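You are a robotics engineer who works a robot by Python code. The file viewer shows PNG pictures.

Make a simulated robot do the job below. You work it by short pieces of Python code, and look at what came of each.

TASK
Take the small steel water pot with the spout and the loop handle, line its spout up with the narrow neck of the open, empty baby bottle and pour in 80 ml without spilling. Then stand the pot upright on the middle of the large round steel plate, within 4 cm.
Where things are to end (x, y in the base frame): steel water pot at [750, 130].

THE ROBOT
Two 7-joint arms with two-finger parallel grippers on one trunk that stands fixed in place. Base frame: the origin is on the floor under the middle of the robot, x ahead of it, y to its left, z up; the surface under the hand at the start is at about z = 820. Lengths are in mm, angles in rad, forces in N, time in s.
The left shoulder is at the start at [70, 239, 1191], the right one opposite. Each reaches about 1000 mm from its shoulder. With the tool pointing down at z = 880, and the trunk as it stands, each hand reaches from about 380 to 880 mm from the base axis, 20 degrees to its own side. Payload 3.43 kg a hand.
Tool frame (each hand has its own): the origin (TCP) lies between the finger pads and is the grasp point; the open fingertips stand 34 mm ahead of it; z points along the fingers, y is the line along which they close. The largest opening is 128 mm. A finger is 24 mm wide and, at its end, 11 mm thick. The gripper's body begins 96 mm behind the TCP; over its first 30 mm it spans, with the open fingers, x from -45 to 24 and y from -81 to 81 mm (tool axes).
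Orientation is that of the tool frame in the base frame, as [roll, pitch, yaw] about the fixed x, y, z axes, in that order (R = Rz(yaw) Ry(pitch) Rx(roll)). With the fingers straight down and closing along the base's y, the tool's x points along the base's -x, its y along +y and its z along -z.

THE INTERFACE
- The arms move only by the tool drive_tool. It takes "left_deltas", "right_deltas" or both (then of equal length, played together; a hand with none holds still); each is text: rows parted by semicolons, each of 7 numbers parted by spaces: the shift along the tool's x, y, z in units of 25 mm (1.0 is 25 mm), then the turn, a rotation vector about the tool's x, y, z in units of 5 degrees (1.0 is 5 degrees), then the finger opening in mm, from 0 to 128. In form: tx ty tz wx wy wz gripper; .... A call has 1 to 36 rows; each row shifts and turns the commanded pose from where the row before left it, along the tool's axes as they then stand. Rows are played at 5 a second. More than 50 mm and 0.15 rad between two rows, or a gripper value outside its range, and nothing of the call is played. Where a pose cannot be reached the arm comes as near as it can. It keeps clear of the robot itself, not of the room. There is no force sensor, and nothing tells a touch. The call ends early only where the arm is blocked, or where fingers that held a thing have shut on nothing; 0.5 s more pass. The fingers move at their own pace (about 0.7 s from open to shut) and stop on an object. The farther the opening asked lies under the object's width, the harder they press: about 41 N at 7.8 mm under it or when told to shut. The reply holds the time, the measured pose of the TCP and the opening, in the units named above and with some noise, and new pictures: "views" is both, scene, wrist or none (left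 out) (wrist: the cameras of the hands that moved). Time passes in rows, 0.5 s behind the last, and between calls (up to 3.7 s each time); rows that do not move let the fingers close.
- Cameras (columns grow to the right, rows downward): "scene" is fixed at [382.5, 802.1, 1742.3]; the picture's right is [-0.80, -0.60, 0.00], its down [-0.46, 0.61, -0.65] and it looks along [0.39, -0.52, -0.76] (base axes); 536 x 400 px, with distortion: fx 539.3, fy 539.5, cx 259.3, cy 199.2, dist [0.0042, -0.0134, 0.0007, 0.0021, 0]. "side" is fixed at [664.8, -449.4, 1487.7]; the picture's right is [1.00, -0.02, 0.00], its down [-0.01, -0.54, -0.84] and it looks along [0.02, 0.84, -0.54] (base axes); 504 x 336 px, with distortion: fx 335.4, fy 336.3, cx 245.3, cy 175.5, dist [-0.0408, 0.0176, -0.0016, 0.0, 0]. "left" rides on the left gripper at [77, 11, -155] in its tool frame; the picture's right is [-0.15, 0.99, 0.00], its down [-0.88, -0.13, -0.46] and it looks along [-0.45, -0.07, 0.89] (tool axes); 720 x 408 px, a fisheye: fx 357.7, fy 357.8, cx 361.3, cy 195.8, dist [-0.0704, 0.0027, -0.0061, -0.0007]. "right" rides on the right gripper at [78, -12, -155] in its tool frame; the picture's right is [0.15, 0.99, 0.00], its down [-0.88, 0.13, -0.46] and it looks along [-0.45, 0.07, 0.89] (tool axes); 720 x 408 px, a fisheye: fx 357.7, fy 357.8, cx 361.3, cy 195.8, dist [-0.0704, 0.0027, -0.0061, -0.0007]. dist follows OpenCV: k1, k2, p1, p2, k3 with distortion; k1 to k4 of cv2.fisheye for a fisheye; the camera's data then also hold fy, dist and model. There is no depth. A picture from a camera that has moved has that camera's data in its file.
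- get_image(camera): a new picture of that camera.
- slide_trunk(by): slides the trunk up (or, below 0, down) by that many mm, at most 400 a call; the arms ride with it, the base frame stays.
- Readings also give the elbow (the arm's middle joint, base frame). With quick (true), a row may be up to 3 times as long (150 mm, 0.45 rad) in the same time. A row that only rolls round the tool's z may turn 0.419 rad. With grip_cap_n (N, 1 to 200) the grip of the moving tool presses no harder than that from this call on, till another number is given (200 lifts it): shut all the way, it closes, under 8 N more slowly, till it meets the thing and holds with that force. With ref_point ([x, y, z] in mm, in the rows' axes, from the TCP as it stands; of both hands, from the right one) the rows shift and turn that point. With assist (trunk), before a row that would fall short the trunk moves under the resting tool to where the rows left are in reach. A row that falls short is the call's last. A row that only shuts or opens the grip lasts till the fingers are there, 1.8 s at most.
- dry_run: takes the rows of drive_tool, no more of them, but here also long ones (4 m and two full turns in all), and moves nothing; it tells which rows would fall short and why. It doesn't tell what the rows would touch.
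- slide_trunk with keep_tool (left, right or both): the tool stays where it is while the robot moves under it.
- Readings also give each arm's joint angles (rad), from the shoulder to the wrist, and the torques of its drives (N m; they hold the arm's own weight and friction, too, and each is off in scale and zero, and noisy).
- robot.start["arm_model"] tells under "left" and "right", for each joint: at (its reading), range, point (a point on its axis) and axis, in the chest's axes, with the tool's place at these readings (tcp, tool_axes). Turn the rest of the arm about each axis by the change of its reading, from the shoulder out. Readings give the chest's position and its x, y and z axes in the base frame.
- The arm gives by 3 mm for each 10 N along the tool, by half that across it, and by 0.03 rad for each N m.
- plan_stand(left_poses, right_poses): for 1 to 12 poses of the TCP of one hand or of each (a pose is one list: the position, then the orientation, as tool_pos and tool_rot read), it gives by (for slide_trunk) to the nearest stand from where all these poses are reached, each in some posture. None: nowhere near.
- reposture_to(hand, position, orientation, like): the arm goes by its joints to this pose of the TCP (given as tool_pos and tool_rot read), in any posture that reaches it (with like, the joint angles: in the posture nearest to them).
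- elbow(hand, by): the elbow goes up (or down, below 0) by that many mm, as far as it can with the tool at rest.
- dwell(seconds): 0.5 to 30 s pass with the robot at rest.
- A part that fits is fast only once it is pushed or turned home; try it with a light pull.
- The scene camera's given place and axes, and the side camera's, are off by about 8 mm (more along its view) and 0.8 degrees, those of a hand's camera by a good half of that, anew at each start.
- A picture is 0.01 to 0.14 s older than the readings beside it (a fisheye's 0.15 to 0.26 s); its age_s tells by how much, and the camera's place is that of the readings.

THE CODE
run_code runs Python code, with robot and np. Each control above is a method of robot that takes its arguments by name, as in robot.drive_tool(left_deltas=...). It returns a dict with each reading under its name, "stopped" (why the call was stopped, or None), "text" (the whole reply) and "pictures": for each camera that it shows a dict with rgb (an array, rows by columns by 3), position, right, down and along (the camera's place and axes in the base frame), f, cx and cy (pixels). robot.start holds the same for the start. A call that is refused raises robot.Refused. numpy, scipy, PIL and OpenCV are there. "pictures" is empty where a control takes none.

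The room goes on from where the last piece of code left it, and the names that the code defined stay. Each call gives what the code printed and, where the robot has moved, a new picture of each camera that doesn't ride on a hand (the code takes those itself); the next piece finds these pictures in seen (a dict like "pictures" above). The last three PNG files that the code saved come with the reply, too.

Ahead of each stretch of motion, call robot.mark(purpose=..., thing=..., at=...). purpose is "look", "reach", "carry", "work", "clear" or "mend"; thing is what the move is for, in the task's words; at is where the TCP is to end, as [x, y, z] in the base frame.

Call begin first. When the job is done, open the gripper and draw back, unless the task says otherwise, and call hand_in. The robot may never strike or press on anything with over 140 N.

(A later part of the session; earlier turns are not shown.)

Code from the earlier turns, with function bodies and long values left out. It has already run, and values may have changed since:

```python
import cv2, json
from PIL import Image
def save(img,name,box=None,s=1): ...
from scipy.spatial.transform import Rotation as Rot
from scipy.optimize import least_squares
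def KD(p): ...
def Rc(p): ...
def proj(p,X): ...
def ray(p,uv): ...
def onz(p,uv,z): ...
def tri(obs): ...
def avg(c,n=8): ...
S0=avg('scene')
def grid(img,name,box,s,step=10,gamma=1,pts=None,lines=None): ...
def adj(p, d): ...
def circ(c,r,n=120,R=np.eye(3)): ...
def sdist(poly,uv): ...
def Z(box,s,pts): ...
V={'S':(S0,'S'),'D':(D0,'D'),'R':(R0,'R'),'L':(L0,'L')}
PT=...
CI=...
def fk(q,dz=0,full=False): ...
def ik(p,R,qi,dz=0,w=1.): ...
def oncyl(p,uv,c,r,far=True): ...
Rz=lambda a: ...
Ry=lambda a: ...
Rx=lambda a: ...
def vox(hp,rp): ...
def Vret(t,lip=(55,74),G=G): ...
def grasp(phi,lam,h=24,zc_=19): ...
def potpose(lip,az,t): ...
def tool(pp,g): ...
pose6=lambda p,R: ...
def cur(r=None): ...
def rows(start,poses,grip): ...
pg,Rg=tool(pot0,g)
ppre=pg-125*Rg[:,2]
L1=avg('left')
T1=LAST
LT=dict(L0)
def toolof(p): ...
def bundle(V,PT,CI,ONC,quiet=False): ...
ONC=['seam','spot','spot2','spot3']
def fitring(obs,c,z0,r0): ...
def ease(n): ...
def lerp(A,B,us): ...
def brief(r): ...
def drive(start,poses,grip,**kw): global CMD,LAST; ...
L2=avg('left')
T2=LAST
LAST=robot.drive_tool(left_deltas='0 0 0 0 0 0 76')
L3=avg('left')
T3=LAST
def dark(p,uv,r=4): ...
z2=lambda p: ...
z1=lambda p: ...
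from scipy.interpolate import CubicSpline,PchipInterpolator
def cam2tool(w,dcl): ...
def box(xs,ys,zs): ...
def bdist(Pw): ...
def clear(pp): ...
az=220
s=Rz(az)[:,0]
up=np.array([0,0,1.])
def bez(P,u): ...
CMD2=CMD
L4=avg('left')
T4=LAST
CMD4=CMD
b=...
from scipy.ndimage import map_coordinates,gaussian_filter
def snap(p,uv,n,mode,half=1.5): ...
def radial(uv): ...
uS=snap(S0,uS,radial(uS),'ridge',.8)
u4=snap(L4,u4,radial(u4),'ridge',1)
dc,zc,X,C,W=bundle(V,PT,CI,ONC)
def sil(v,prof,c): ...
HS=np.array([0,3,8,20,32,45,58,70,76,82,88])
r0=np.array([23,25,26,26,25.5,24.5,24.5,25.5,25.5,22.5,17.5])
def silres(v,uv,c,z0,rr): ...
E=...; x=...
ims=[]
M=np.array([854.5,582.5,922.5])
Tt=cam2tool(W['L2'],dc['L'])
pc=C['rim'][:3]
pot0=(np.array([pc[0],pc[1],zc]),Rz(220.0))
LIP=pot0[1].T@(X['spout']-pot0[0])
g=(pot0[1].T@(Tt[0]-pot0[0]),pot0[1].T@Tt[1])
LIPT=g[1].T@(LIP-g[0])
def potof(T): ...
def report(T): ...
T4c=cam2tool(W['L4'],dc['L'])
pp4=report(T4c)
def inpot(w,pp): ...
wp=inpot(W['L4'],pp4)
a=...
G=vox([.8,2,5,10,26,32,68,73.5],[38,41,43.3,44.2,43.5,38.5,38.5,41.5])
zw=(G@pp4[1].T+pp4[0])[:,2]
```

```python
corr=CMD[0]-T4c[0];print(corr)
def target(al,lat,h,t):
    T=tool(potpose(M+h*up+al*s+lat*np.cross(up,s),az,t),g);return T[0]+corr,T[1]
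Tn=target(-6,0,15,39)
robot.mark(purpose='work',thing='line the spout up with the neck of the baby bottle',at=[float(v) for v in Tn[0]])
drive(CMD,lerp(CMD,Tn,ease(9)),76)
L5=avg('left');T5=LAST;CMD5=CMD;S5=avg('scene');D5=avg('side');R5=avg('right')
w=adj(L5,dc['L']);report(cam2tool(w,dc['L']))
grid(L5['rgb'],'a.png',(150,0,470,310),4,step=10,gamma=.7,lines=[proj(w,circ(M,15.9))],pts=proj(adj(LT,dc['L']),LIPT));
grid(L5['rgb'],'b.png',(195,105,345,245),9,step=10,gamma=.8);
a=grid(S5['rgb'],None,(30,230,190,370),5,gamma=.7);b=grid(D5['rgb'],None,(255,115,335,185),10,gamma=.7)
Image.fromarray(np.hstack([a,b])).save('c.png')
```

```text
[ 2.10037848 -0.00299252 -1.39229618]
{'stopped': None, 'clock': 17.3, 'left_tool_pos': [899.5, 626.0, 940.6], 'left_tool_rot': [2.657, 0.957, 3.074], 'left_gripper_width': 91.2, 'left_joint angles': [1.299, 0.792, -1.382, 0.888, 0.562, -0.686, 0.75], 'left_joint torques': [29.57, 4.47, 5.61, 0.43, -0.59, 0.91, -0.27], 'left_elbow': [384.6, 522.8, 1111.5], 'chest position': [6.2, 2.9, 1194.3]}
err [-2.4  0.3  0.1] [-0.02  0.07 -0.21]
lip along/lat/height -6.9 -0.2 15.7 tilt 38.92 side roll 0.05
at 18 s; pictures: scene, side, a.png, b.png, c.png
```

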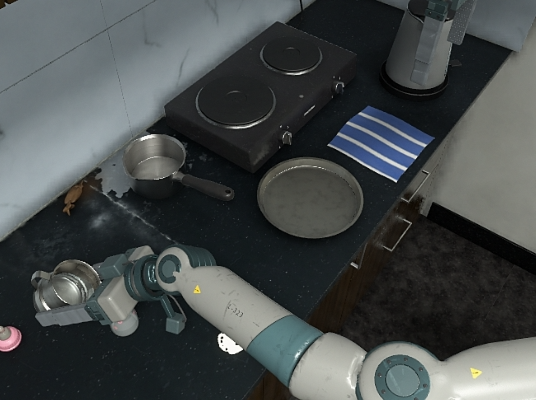

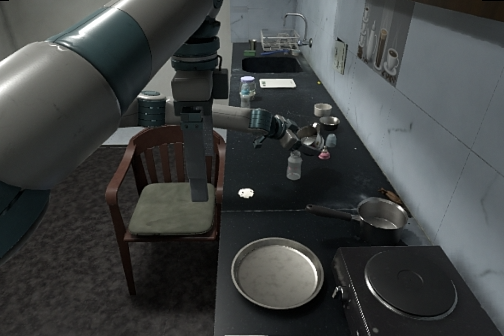

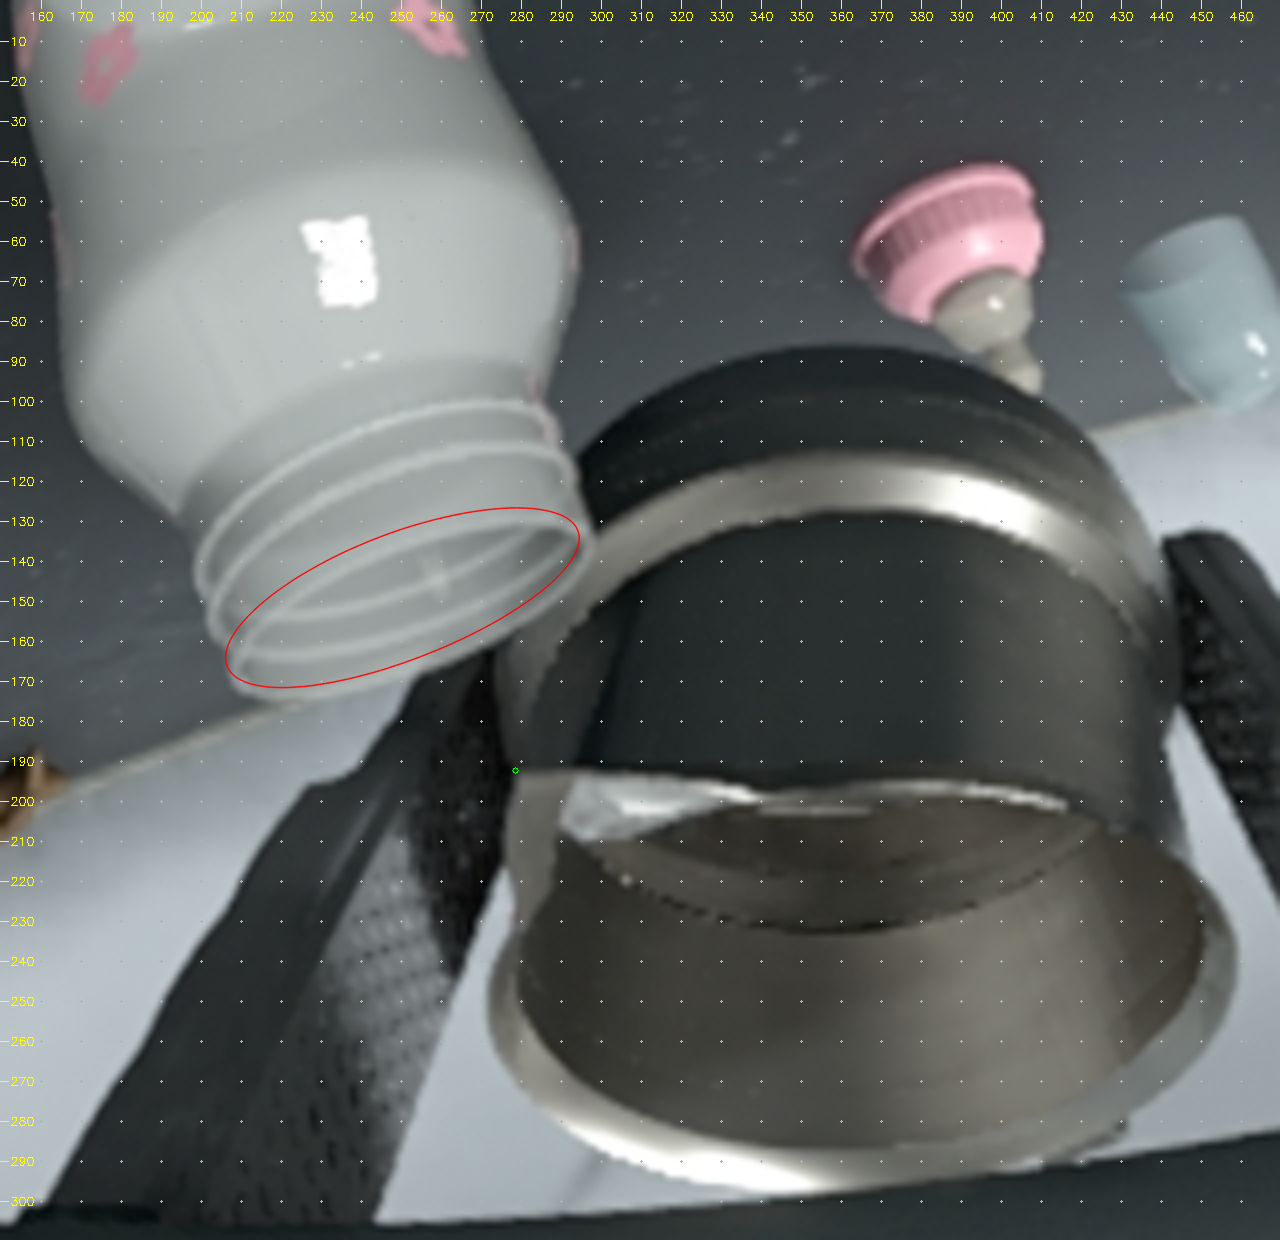

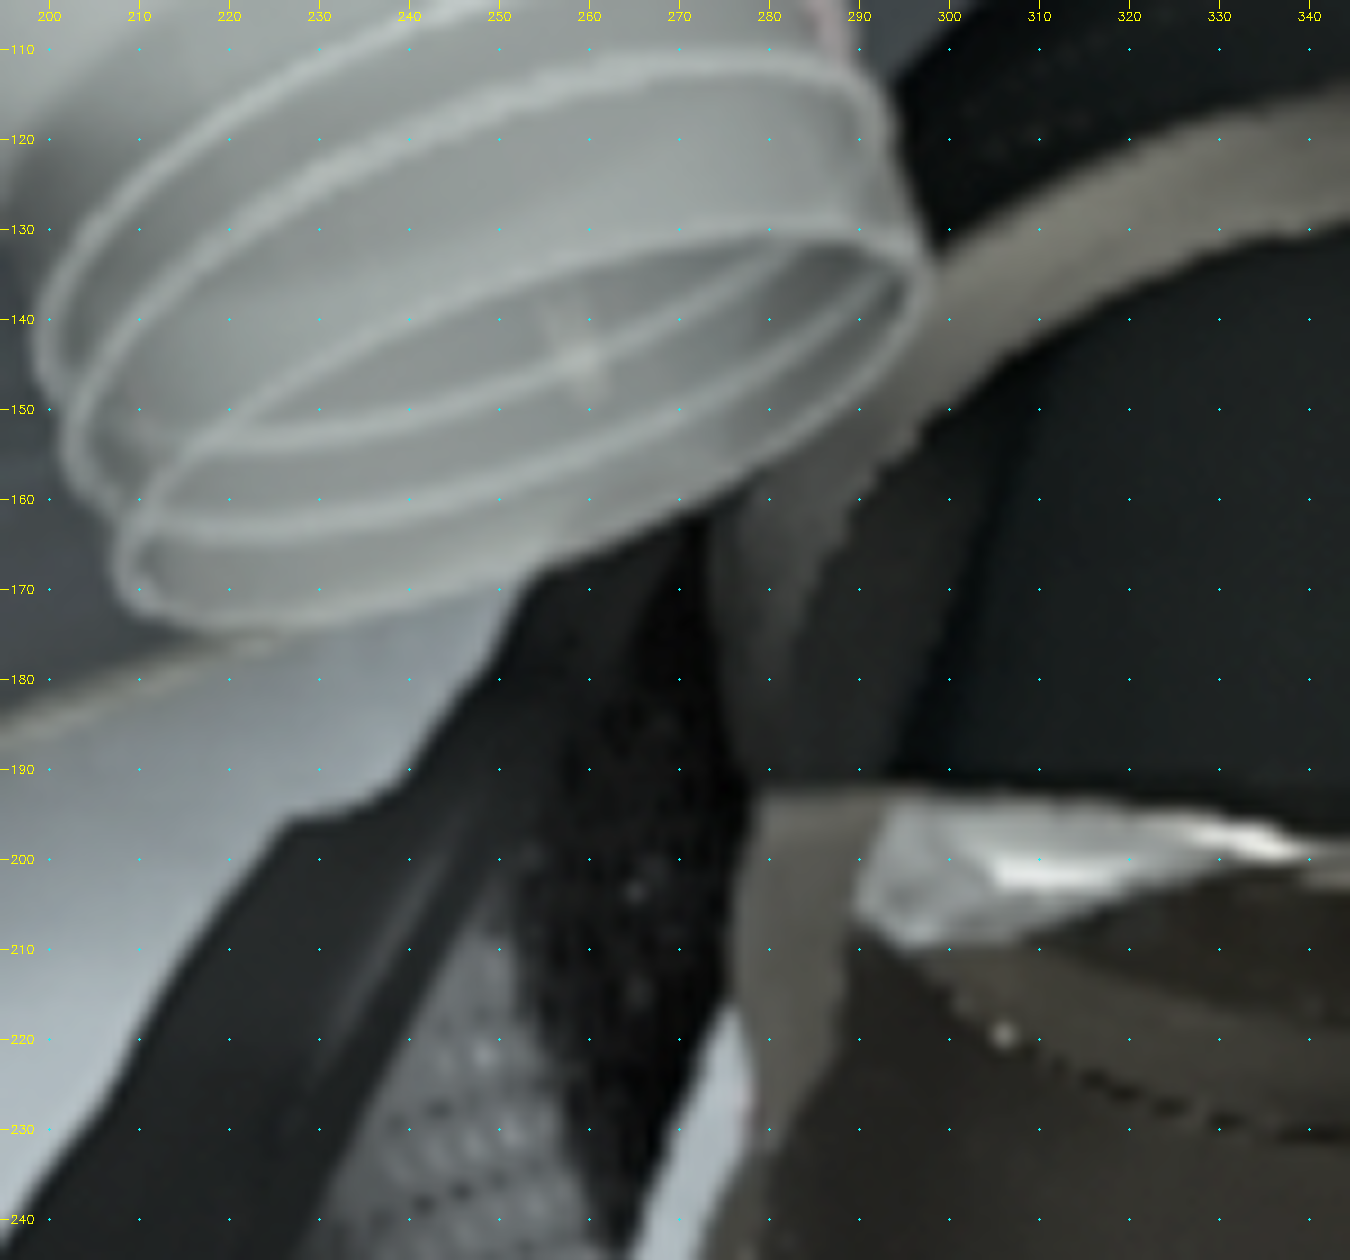

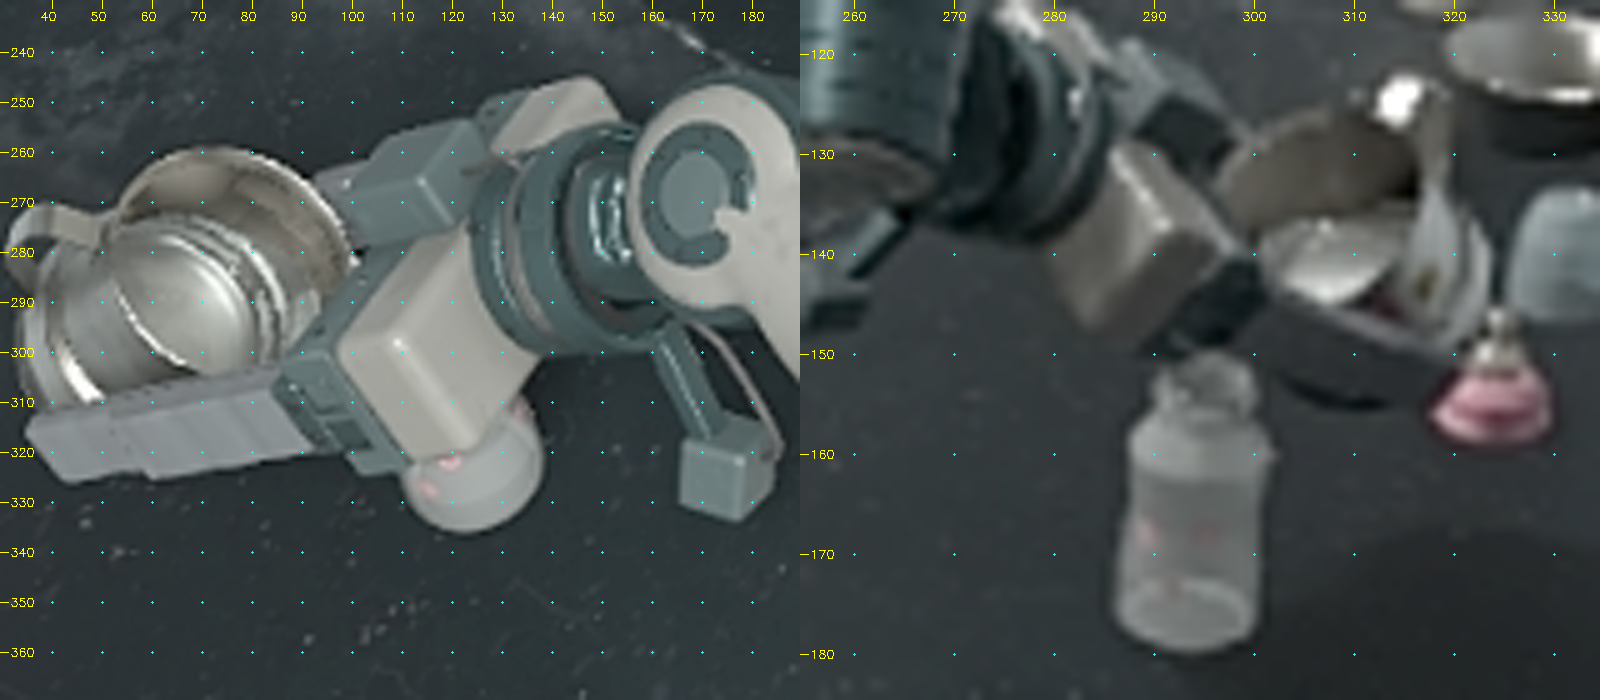

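```python
def fitneck(Lx,u=None,r=15.9):
    w=adj(Lx,dc['L'])
    sol=least_squares(lambda x:sdist(proj(w,circ(x,r)),u),M,loss='soft_l1',f_scale=.5)
    T=cam2tool(w,dc['L']);d=T[0]+T[1]@LIPT-sol.x
    print('mouth',sol.x.round(1),'rms',sol.fun.std().round(2),'lip along/lat/h',round(d@s,1),round(d@np.cross(up,s),1),round(d[2],1));return sol.x
u5=Z((195,105),9,[(122,570),(150,500),(230,422),(350,350),(500,288),(650,247),(800,230),(890,245),(922,280),(880,355),(760,455),(620,530),(480,580),(340,612),(220,622),(145,605)]);u5=snap(L5,u5,radial(u5),'ridge',.7)
M5=fitneck(L5,u5);fitneck(L4,u4);fitneck(L5,u5,16.2);fitneck(L4,u4,16.2)
V['L5']=(L5,'L');CI['neck'][0]['L5']=u5
import io,contextlib
b=io.StringIO()
with contextlib.redirect_stdout(b): res=bundle(V,PT,CI,ONC)
print([l for l in b.getvalue().split('\n') if l[:4] in('neck','L5 [','L4 [','spou')])
def bdist(Pw):
    r=np.hypot(Pw[:,0]-M[0],Pw[:,1]-M[1]);z=Pw[:,2]
    d=lambda R,H:np.hypot(np.maximum(r-R,0),np.maximum(z-H,0))
    return np.minimum(d(17,M[2]),d(25.5,M[2]-22)).min()
print([(t,clear(potpose(M+h*up+a*s,az,t))) for a,t,h in [(-4,42,13),(-4,45,12),(-4,50,10.5),(-4,55,9.5)]])
grid(R5['rgb'],'a.png',(560,210,650,300),10,gamma=.7);
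```

```text
mouth [855.6 583.1 923.2] rms 0.38 lip along/lat/h -5.6 -0.4 14.9
mouth [854.2 582.3 922.6] rms 0.25 lip along/lat/h -11.0 -2.9 42.7
mouth [857.8 583.3 922.5] rms 0.38 lip along/lat/h -3.9 -1.7 15.6
mouth [856.3 582.3 921.1] rms 0.25 lip along/lat/h -9.4 -4.3 44.3
['L4 [ 0.3143  0.1526  0.3897  0.0001  0.0009 -0.0001]', 'L5 [-0.1604 -0.1851 -0.387  -0.001   0.0002 -0.0002]', "spout [640.1 369.7 894.4] [1.3 0.7 1.4] {'S': [0.2, 0.3], 'D': [-0.1, -0.1], 'R': [-1.0, 0.3], 'L': [-0.5, 0.2], 'L1': [0.5, -0.5], 'L2': [-0.0, 0.2]}", "neck [853.2 582.8 923.8  15.7] [1.7 0.7 1.1 0.2] {'S': [-0.0, 0.0, 0.1, 0.0, 0.1, -0.2, -0.2, 0.6, -0.2, 0.0, 0.0, -0.2, 0.5], 'L4': [0.5, -0.2, -0.1, -0.0, 0.1, 0.2, 0.3, -0.3, 0.1, -0.1, -0.2, 0.1, 0.3, 0.3, -0.4], 'L5': [0.4, -0.4, -0.6, 0.1, -0.1, -0.5, -0.4, 0.2, 0.3, -0.2, -0.4, -0.2, -0.5, -0.5, -0.2, 0.2]}"]
[(42, (np.float64(6.7), np.float64(17.9))), (45, (np.float64(6.5), np.float64(17.3))), (50, (np.float64(6.5), np.float64(16.6))), (55, (np.float64(6.9), np.float64(15.9)))]
at 18 s; pictures: a.png
```

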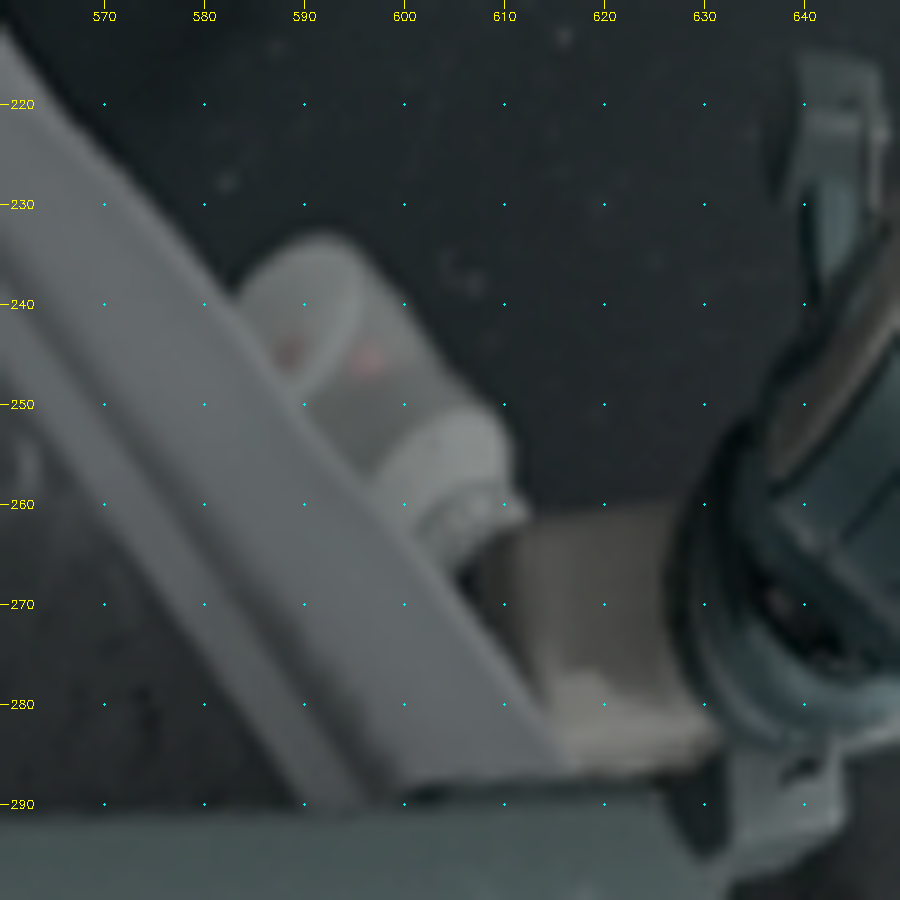

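```python
def ptarget(t): return target(np.interp(t,[39,42],[-6,-4]),0,np.interp(t,[39,42,45,50,55],[15,13,12,10.5,9.5]),t)
TILT=39
def pour(t1,n):
    global TILT
    ts=np.linspace(TILT,t1,n+1)[1:];drive(CMD,[ptarget(t) for t in ts],76);TILT=t1
def shots(n=6): return {c:avg(c,n) for c in ['left','side','right','scene']}
def show(Q):
    w=adj(Q['left'],dc['L']);report(cam2tool(w,dc['L']))
    grid(Q['left']['rgb'],'a.png',(110,0,400,250),5,step=10,gamma=.8)
    a=grid(Q['side']['rgb'],None,(278,142,312,184),14,gamma=.8);b=grid(Q['right']['rgb'],None,(576,228,618,270),14,gamma=.8);c=grid(Q['scene']['rgb'],None,(102,300,144,342),14,gamma=.8)
    df=lambda A,B:np.clip(128+4*(A['rgb'].astype(float)-B['rgb']),0,255).astype(np.uint8)
    a2=grid(df(Q['side'],D5),None,(278,142,312,184),14);b2=grid(df(Q['right'],R5),None,(576,228,618,270),14);c2=grid(df(Q['scene'],S5),None,(102,300,144,342),14)
    Image.fromarray(np.vstack([np.hstack([a,b,c]),np.hstack([a2,b2,c2])])).save('b.png')
robot.mark(purpose='work',thing='pour 80 ml into the baby bottle',at=[float(v) for v in ptarget(55)[0]])
pour(47,18)
Q6=shots();show(Q6)
```

```text
{'stopped': None, 'clock': 21.9, 'left_tool_pos': [898.6, 624.6, 945.3], 'left_tool_rot': [2.465, 1.049, 2.912], 'left_gripper_width': 91.2, 'left_joint angles': [1.265, 0.822, -1.407, 0.979, 0.286, -0.681, 0.993], 'left_joint torques': [28.39, 6.29, 6.53, 0.69, -0.9, 0.55, -0.13], 'left_elbow': [369.0, 529.5, 1101.7], 'chest position': [5.3, 2.3, 1190.7]}
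err [-0.9  0.9  0.6] [-0.07  0.15 -0.19]
lip along/lat/height -3.7 -0.1 10.4 tilt 46.94 side roll -0.01
at 23 s; pictures: scene, side, a.png, b.png
```

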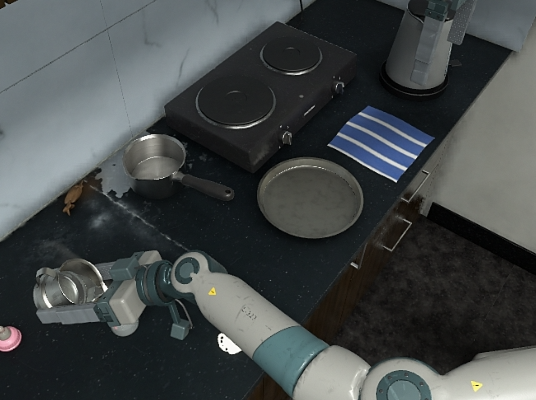

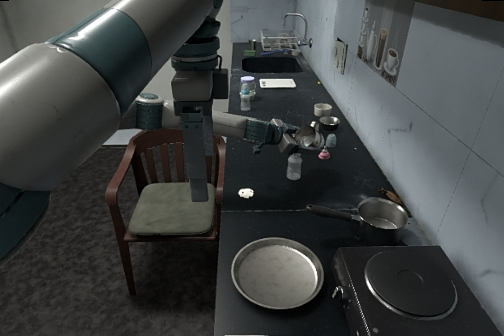

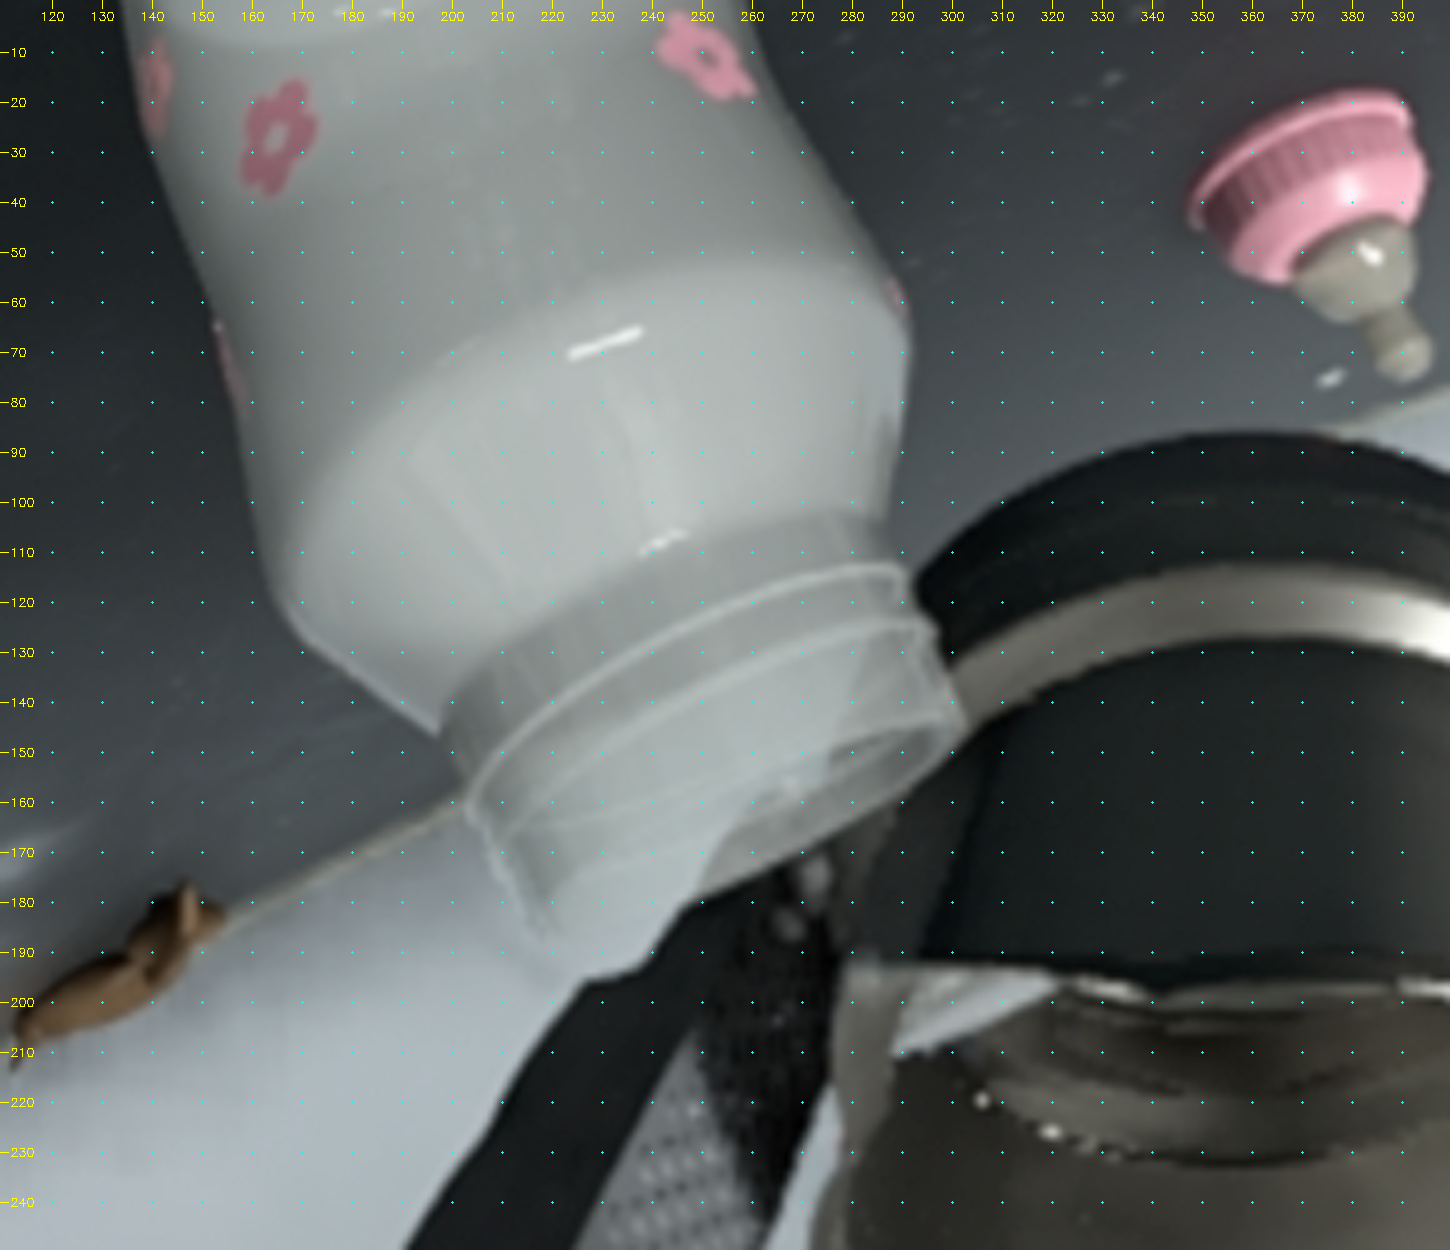

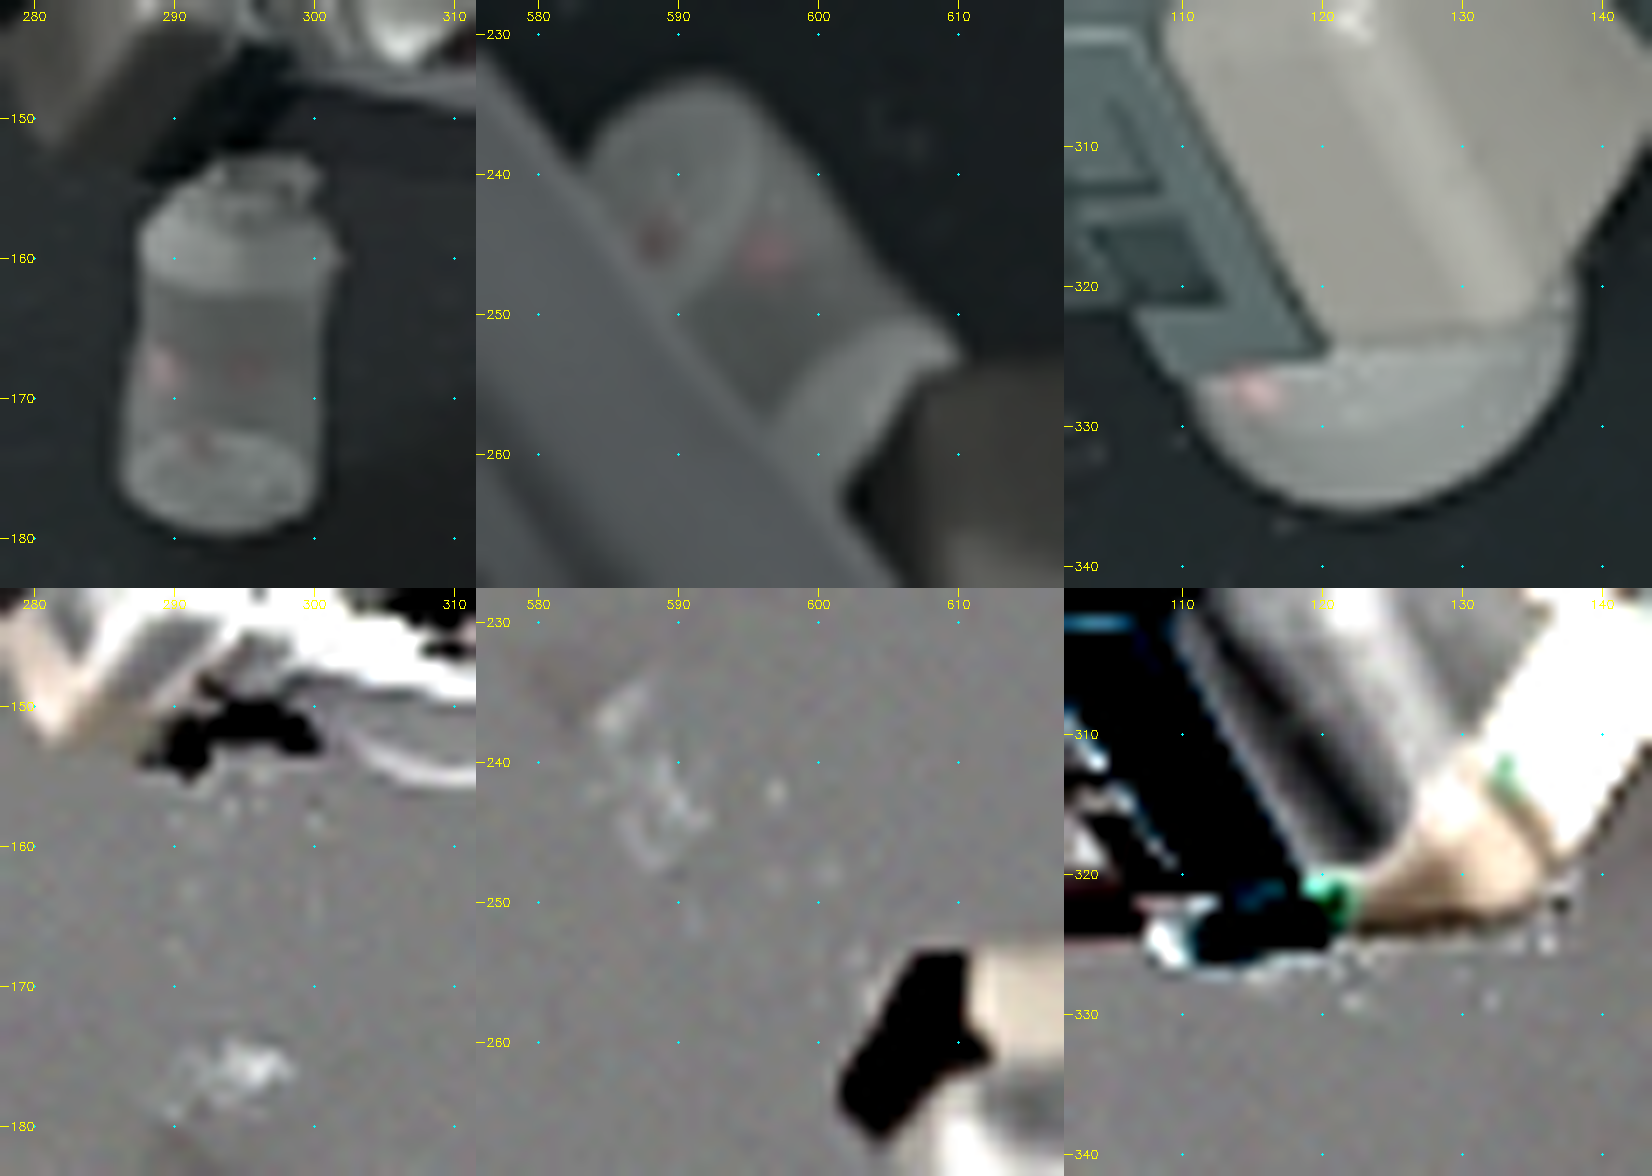

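```python
Q7=shots();show(Q7)
a=grid(Q6['left']['rgb'],None,(240,135,330,225),8,gamma=.6);b=grid(Q7['left']['rgb'],None,(240,135,330,225),8,gamma=.6)
Image.fromarray(np.hstack([a,b])).save('c.png')
```

```text
lip along/lat/height -3.6 -0.0 10.4 tilt 46.93 side roll -0.0
at 23 s; pictures: a.png, b.png, c.png
```

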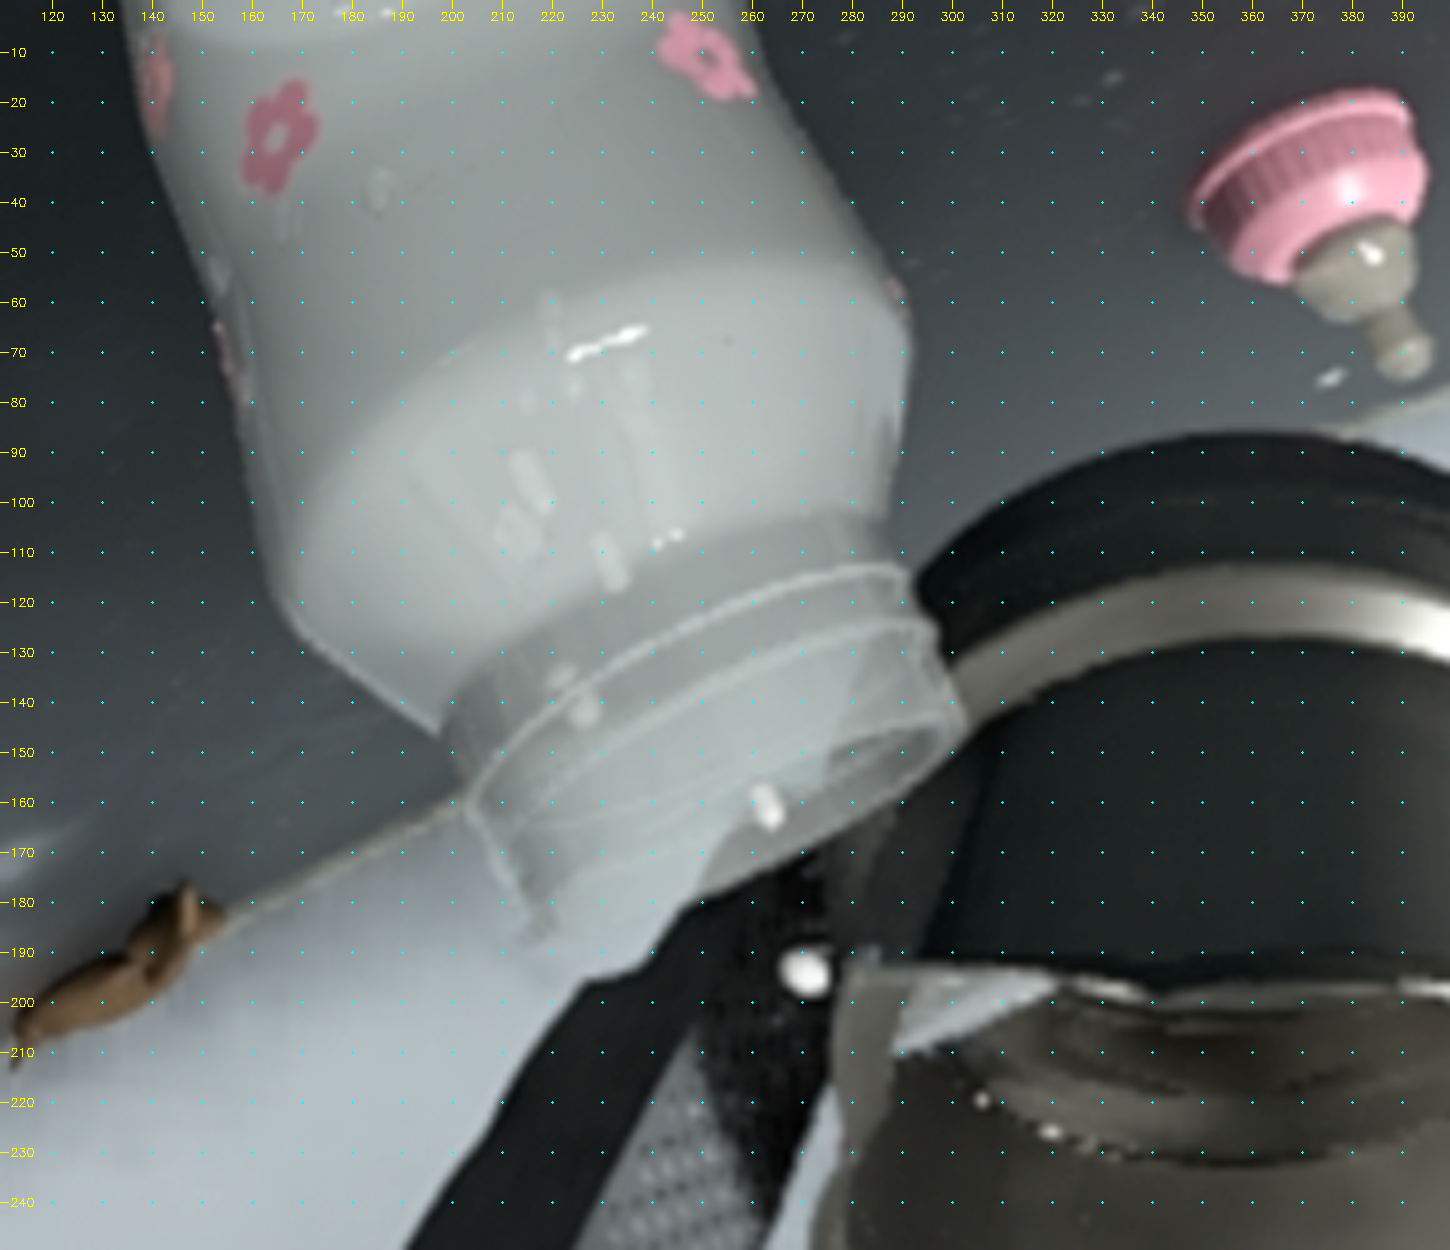

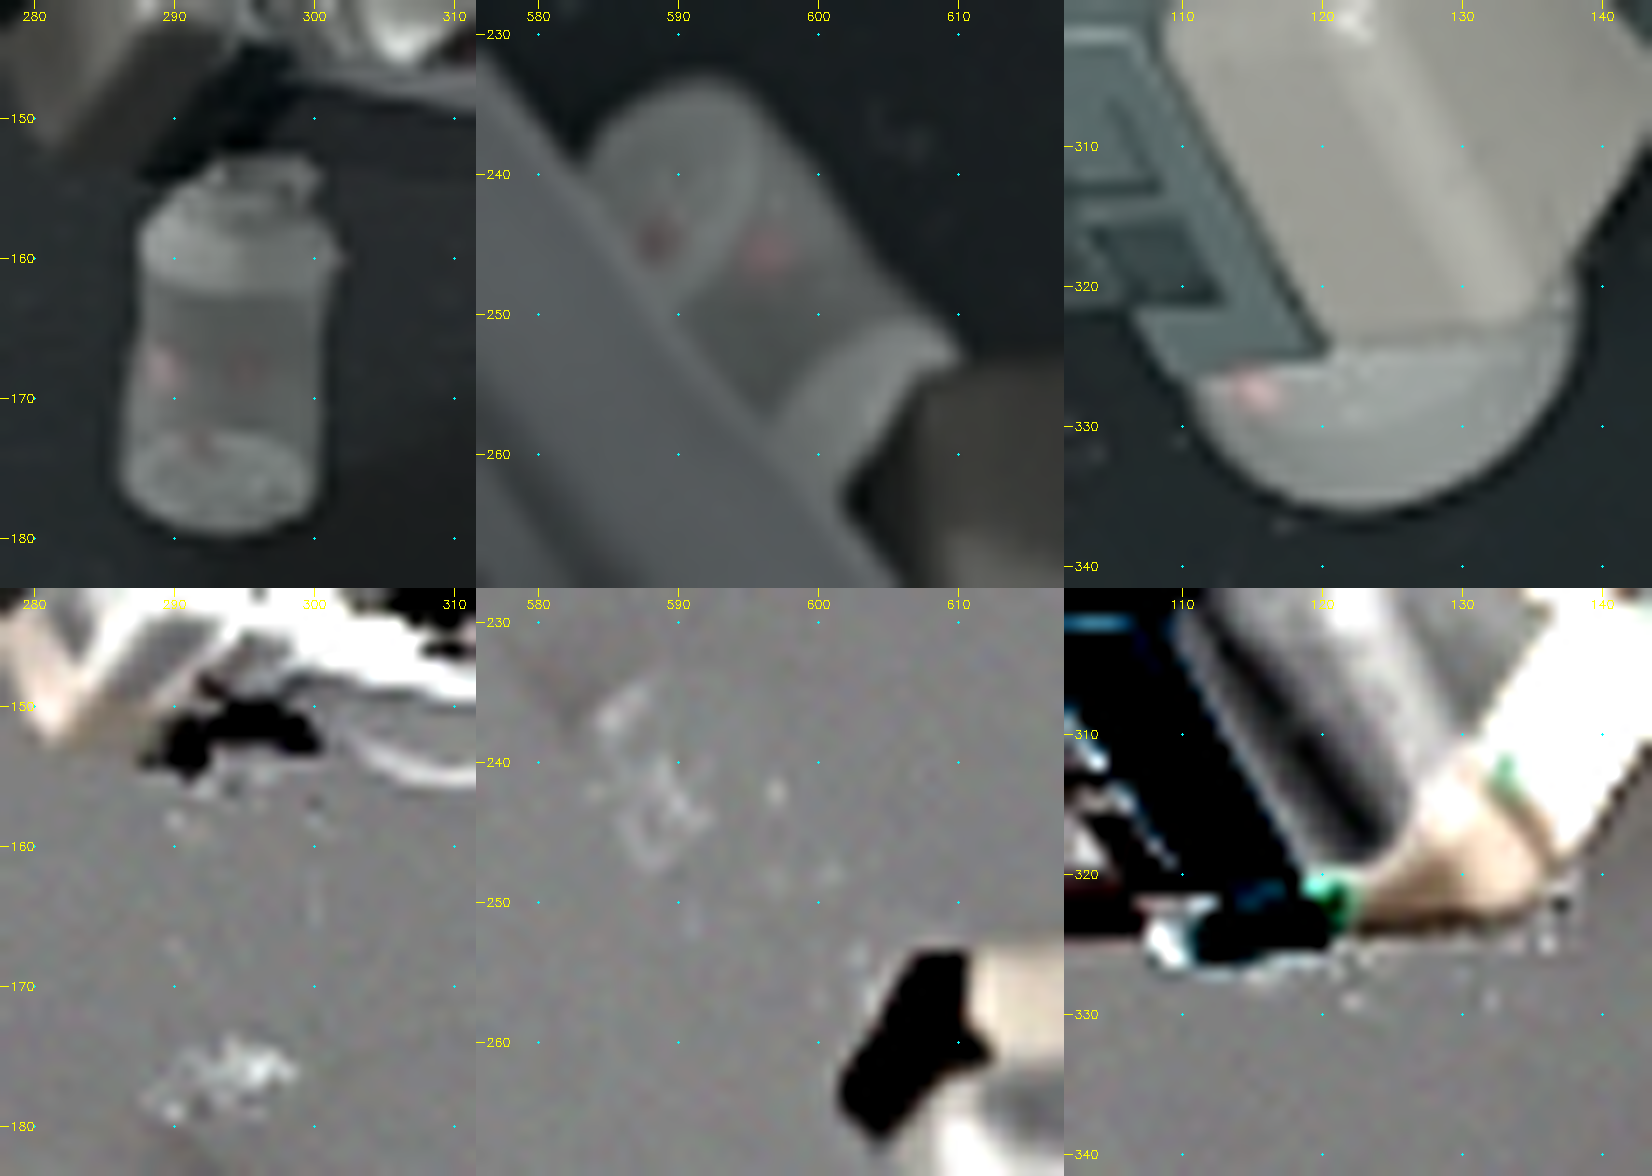

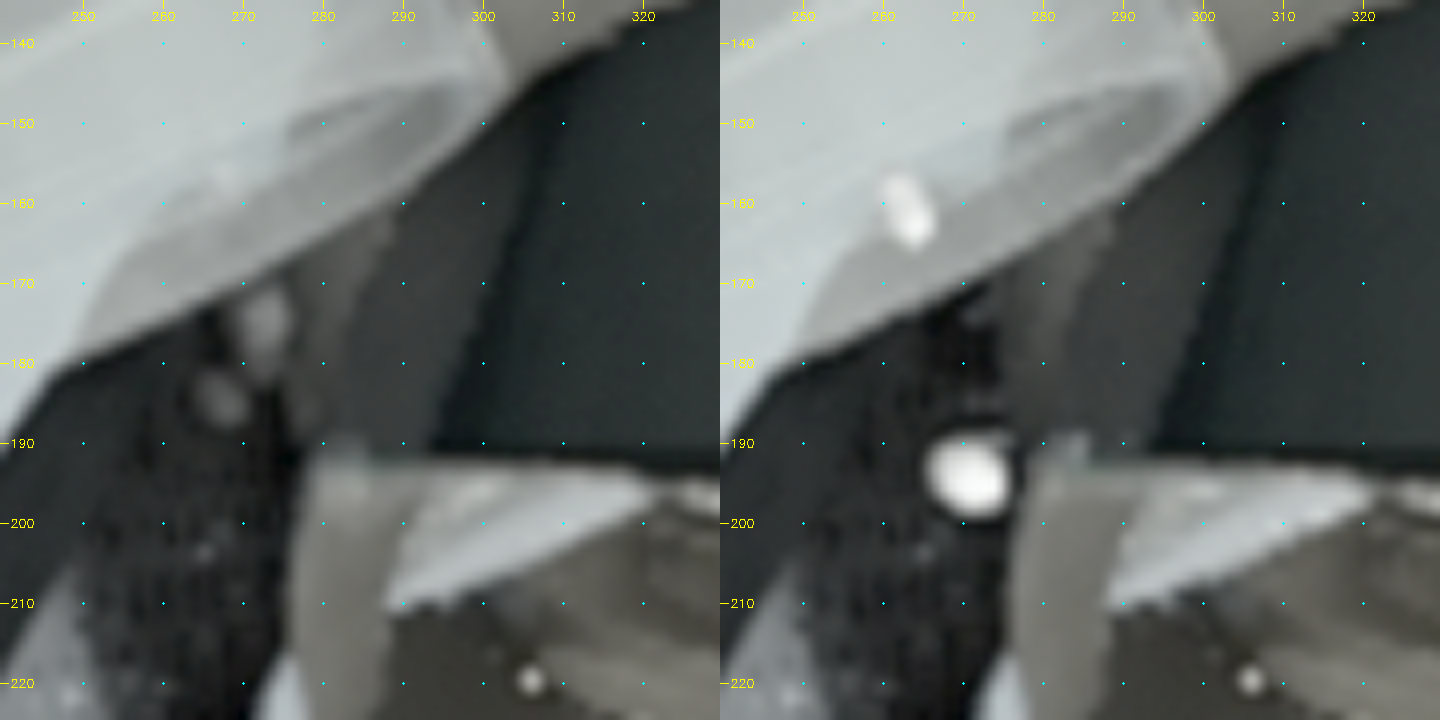

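```python
HP=[.8,2,5,10,26,32,68,73.5];RP=[38,41,43.3,44.2,43.5,38.5,38.5,41.5]
def hitin(wp,uv):
    d=ray(wp,uv);ts=np.arange(100,260,.1);P3=wp['position']+ts[:,None]*d
    ins=(np.hypot(P3[:,0],P3[:,1])<np.interp(P3[:,2],HP,RP))&(P3[:,2]>HP[0])&(P3[:,2]<HP[-1])
    i=np.argmax(ins);j=i+np.argmax(~ins[i:]);return P3[i],P3[j]
def potvol(Lx,uvs):
    w=adj(Lx,dc['L']);T=cam2tool(w,dc['L']);pp=potof(T);wp=inpot(w,pp);zl=(T[0]+T[1]@LIPT)[2];zw=G@pp[1][2]+pp[0][2]
    print('cam above lip',(w['position'][2]-zl).round(1))
    for uv in uvs:
        o=[]
        for a in hitin(wp,uv):
            z=(pp[0]+pp[1]@a)[2];o.append((a.round().tolist(),'head',round(z-zl,1),'V',round((zw<z).sum()/2000)))
        print(uv,*o)
potvol(L5,[(300,209.7),(310,208),(320,204.5),(330,201)])
potvol(Q7['left'],[(290,211),(295,209.7),(303,206),(310,203),(320,198)])
w=adj(Q7['left'],dc['L'])
for v,uv in [('D',(295.5,175.8)),('D',(290,179))]: print(onz(W[v],uv,823)-M)
```

```text
cam above lip 24.0
(300, 209.7) ([38.0, 5.0, 68.0], 'head', np.float64(6.0), 'V', 195) ([-3.0, 44.0, 23.0], 'head', np.float64(-3.5), 'V', 134)
(310, 208) ([41.0, -2.0, 73.0], 'head', np.float64(7.9), 'V', 208) ([-11.0, 43.0, 17.0], 'head', np.float64(-3.2), 'V', 135)
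(320, 204.5) ([41.0, -7.0, 73.0], 'head', np.float64(8.4), 'V', 211) ([-18.0, 41.0, 10.0], 'head', np.float64(-3.7), 'V', 132)
(330, 201) ([40.0, -10.0, 73.0], 'head', np.float64(8.7), 'V', 213) ([-23.0, 37.0, 6.0], 'head', np.float64(-3.9), 'V', 131)
cam above lip 10.3
(290, 211) ([37.0, 12.0, 64.0], 'head', np.float64(6.9), 'V', 137) ([12.0, 36.0, 37.0], 'head', np.float64(5.9), 'V', 131)
(295, 209.7) ([38.0, 8.0, 66.0], 'head', np.float64(7.4), 'V', 140) ([7.0, 38.0, 32.0], 'head', np.float64(6.3), 'V', 134)
(303, 206) ([38.0, 3.0, 67.0], 'head', np.float64(7.6), 'V', 141) ([-5.0, 44.0, 18.0], 'head', np.float64(6.0), 'V', 132)
(310, 203) ([38.0, -0.0, 67.0], 'head', np.float64(7.8), 'V', 143) ([-11.0, 43.0, 13.0], 'head', np.float64(6.2), 'V', 133)
(320, 198) ([38.0, -5.0, 67.0], 'head', np.float64(7.8), 'V', 143) ([-17.0, 40.0, 6.0], 'head', np.float64(6.0), 'V', 132)
[  7.3002761   -0.16596059 -99.5       ]
[-15.60925937 -20.73210349 -99.5       ]
at 23 s; pictures: none, as the robot has not moved
```

```python
nl=np.cross(up,s)
def plane(Lx,uvs):
    w=adj(Lx,dc['L']);T=cam2tool(w,dc['L']);l=T[0]+T[1]@LIPT;o=[]
    for uv in uvs:
        d=ray(w,uv);a=w['position']+d*((l-w['position'])@nl)/(d@nl)-l;o.append((float(round(a@s,1)),float(round(a[2],1))))
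    return o
print(plane(Q7['left'],[(271,194),(263,161),(226,142),(222,135),(232,112),(215,96),(213,107),(220,63),(185,38),(166,43),(153,55)]))
print(plane(Q6['left'],[(272,175),(267,184),(267,157),(266,164),(222,38),(215,50),(217,20)]))
print('mouth',plane(Q7['left'],[(217,189),(302,145),(259.5,166)]))
one=[robot.get_image(camera='left')['pictures']['left'] for i in range(4)];print([o['age_s'] for o in one])
d=np.clip(128+5*(Q7['left']['rgb'].astype(float)-Q6['left']['rgb']),0,255).astype(np.uint8)
grid(d,'a.png',(110,0,340,230),5);
```

```text
[(4.4, -0.2), (0.5, -11.9), (15.2, -20.5), (15.7, -23.0), (5.9, -31.5), (11.5, -37.9), (14.7, -33.5), (1.5, -53.3), (16.6, -63.3), (27.1, -59.4), (34.5, -53.3)]
[(-0.9, -6.4), (4.1, -3.8), (-2.8, -13.1), (-0.4, -10.6), (-6.2, -67.6), (1.5, -59.8), (-7.6, -78.5)]
mouth [(27.5, -6.6), (-30.7, -15.7), (3.7, -10.4)]
[0.252, 0.252, 0.252, 0.252]
at 23 s; pictures: a.png
```

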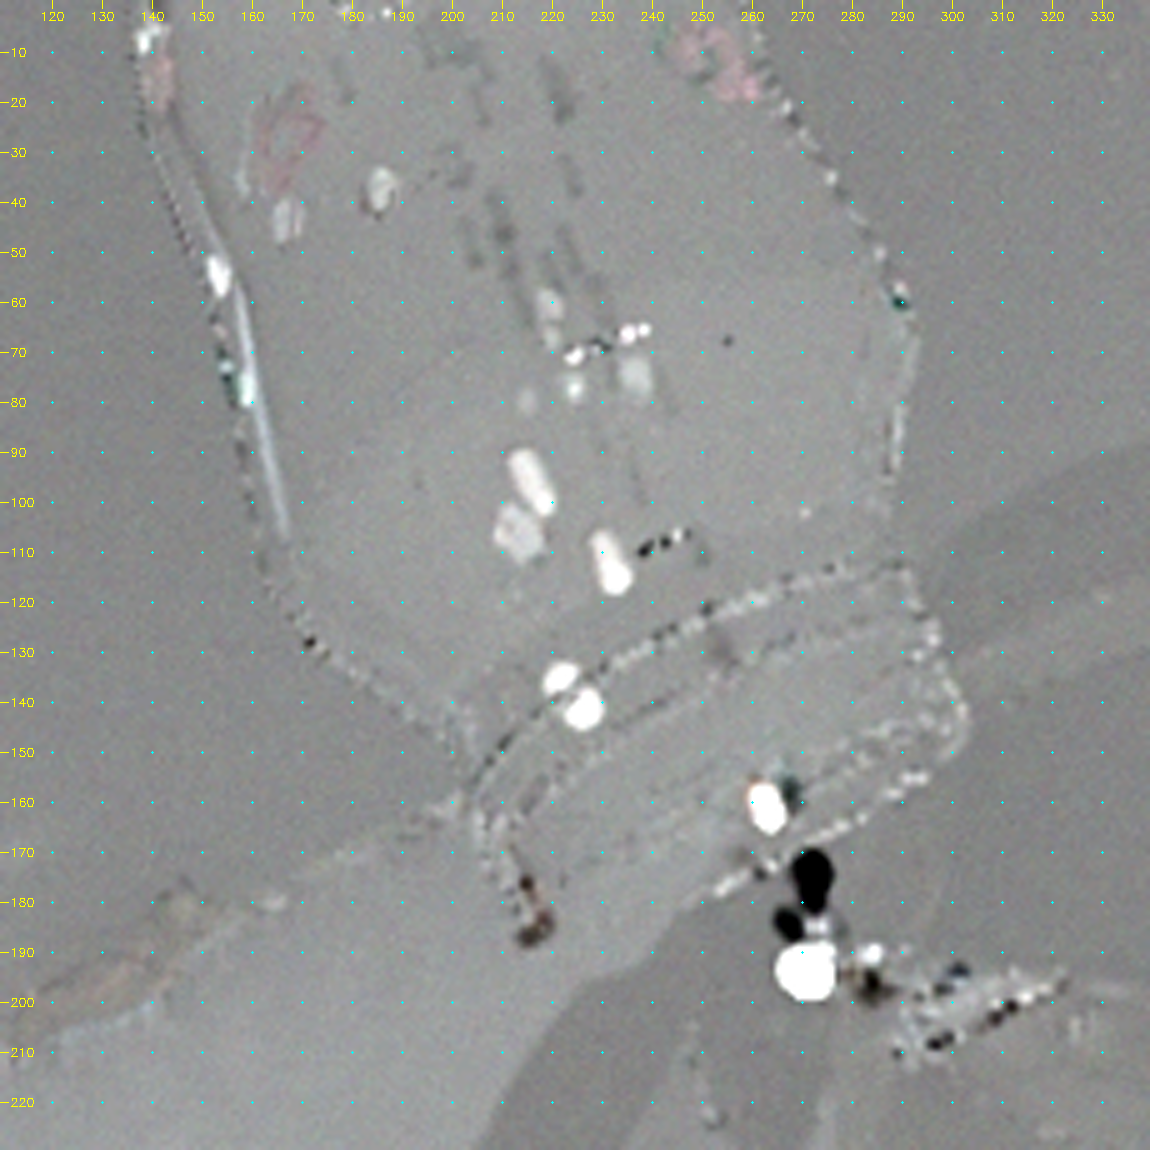

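```python
def ptarget(t): return target(np.interp(t,[47,50],[-4,-5.5]),0,np.interp(t,[47,50,55,60],[11.4,9.8,9,8.5]),t)
def film(n=6):
    F=[robot.get_image(camera='left')['pictures']['left'] for i in range(n)]
    t=[grid(f['rgb'],None,(170,70,330,230),3,step=20,gamma=.8) for f in F]
    Image.fromarray(np.vstack([np.hstack(t[:3]),np.hstack(t[3:6])])).save('c.png');return F
pour(51.5,20)
F8=film();Q8=shots();show(Q8)
```

```text
{'stopped': None, 'clock': 27.7, 'left_tool_pos': [898.3, 622.6, 947.1], 'left_tool_rot': [2.33, 1.089, 2.795], 'left_gripper_width': 91.2, 'left_joint angles': [1.229, 0.822, -1.377, 0.995, 0.129, -0.682, 1.094], 'left_joint torques': [28.37, 7.08, 6.18, 1.19, -0.78, 0.13, -0.14], 'left_elbow': [370.8, 529.3, 1089.9], 'chest position': [5.3, 2.3, 1190.7]}
err [-1.5 -1.3 -0. ] [-0.04  0.35 -0.1 ]
lip along/lat/height -4.5 1.2 9.9 tilt 51.31 side roll 0.01
at 33 s; pictures: scene, side, c.png, a.png, b.png
```

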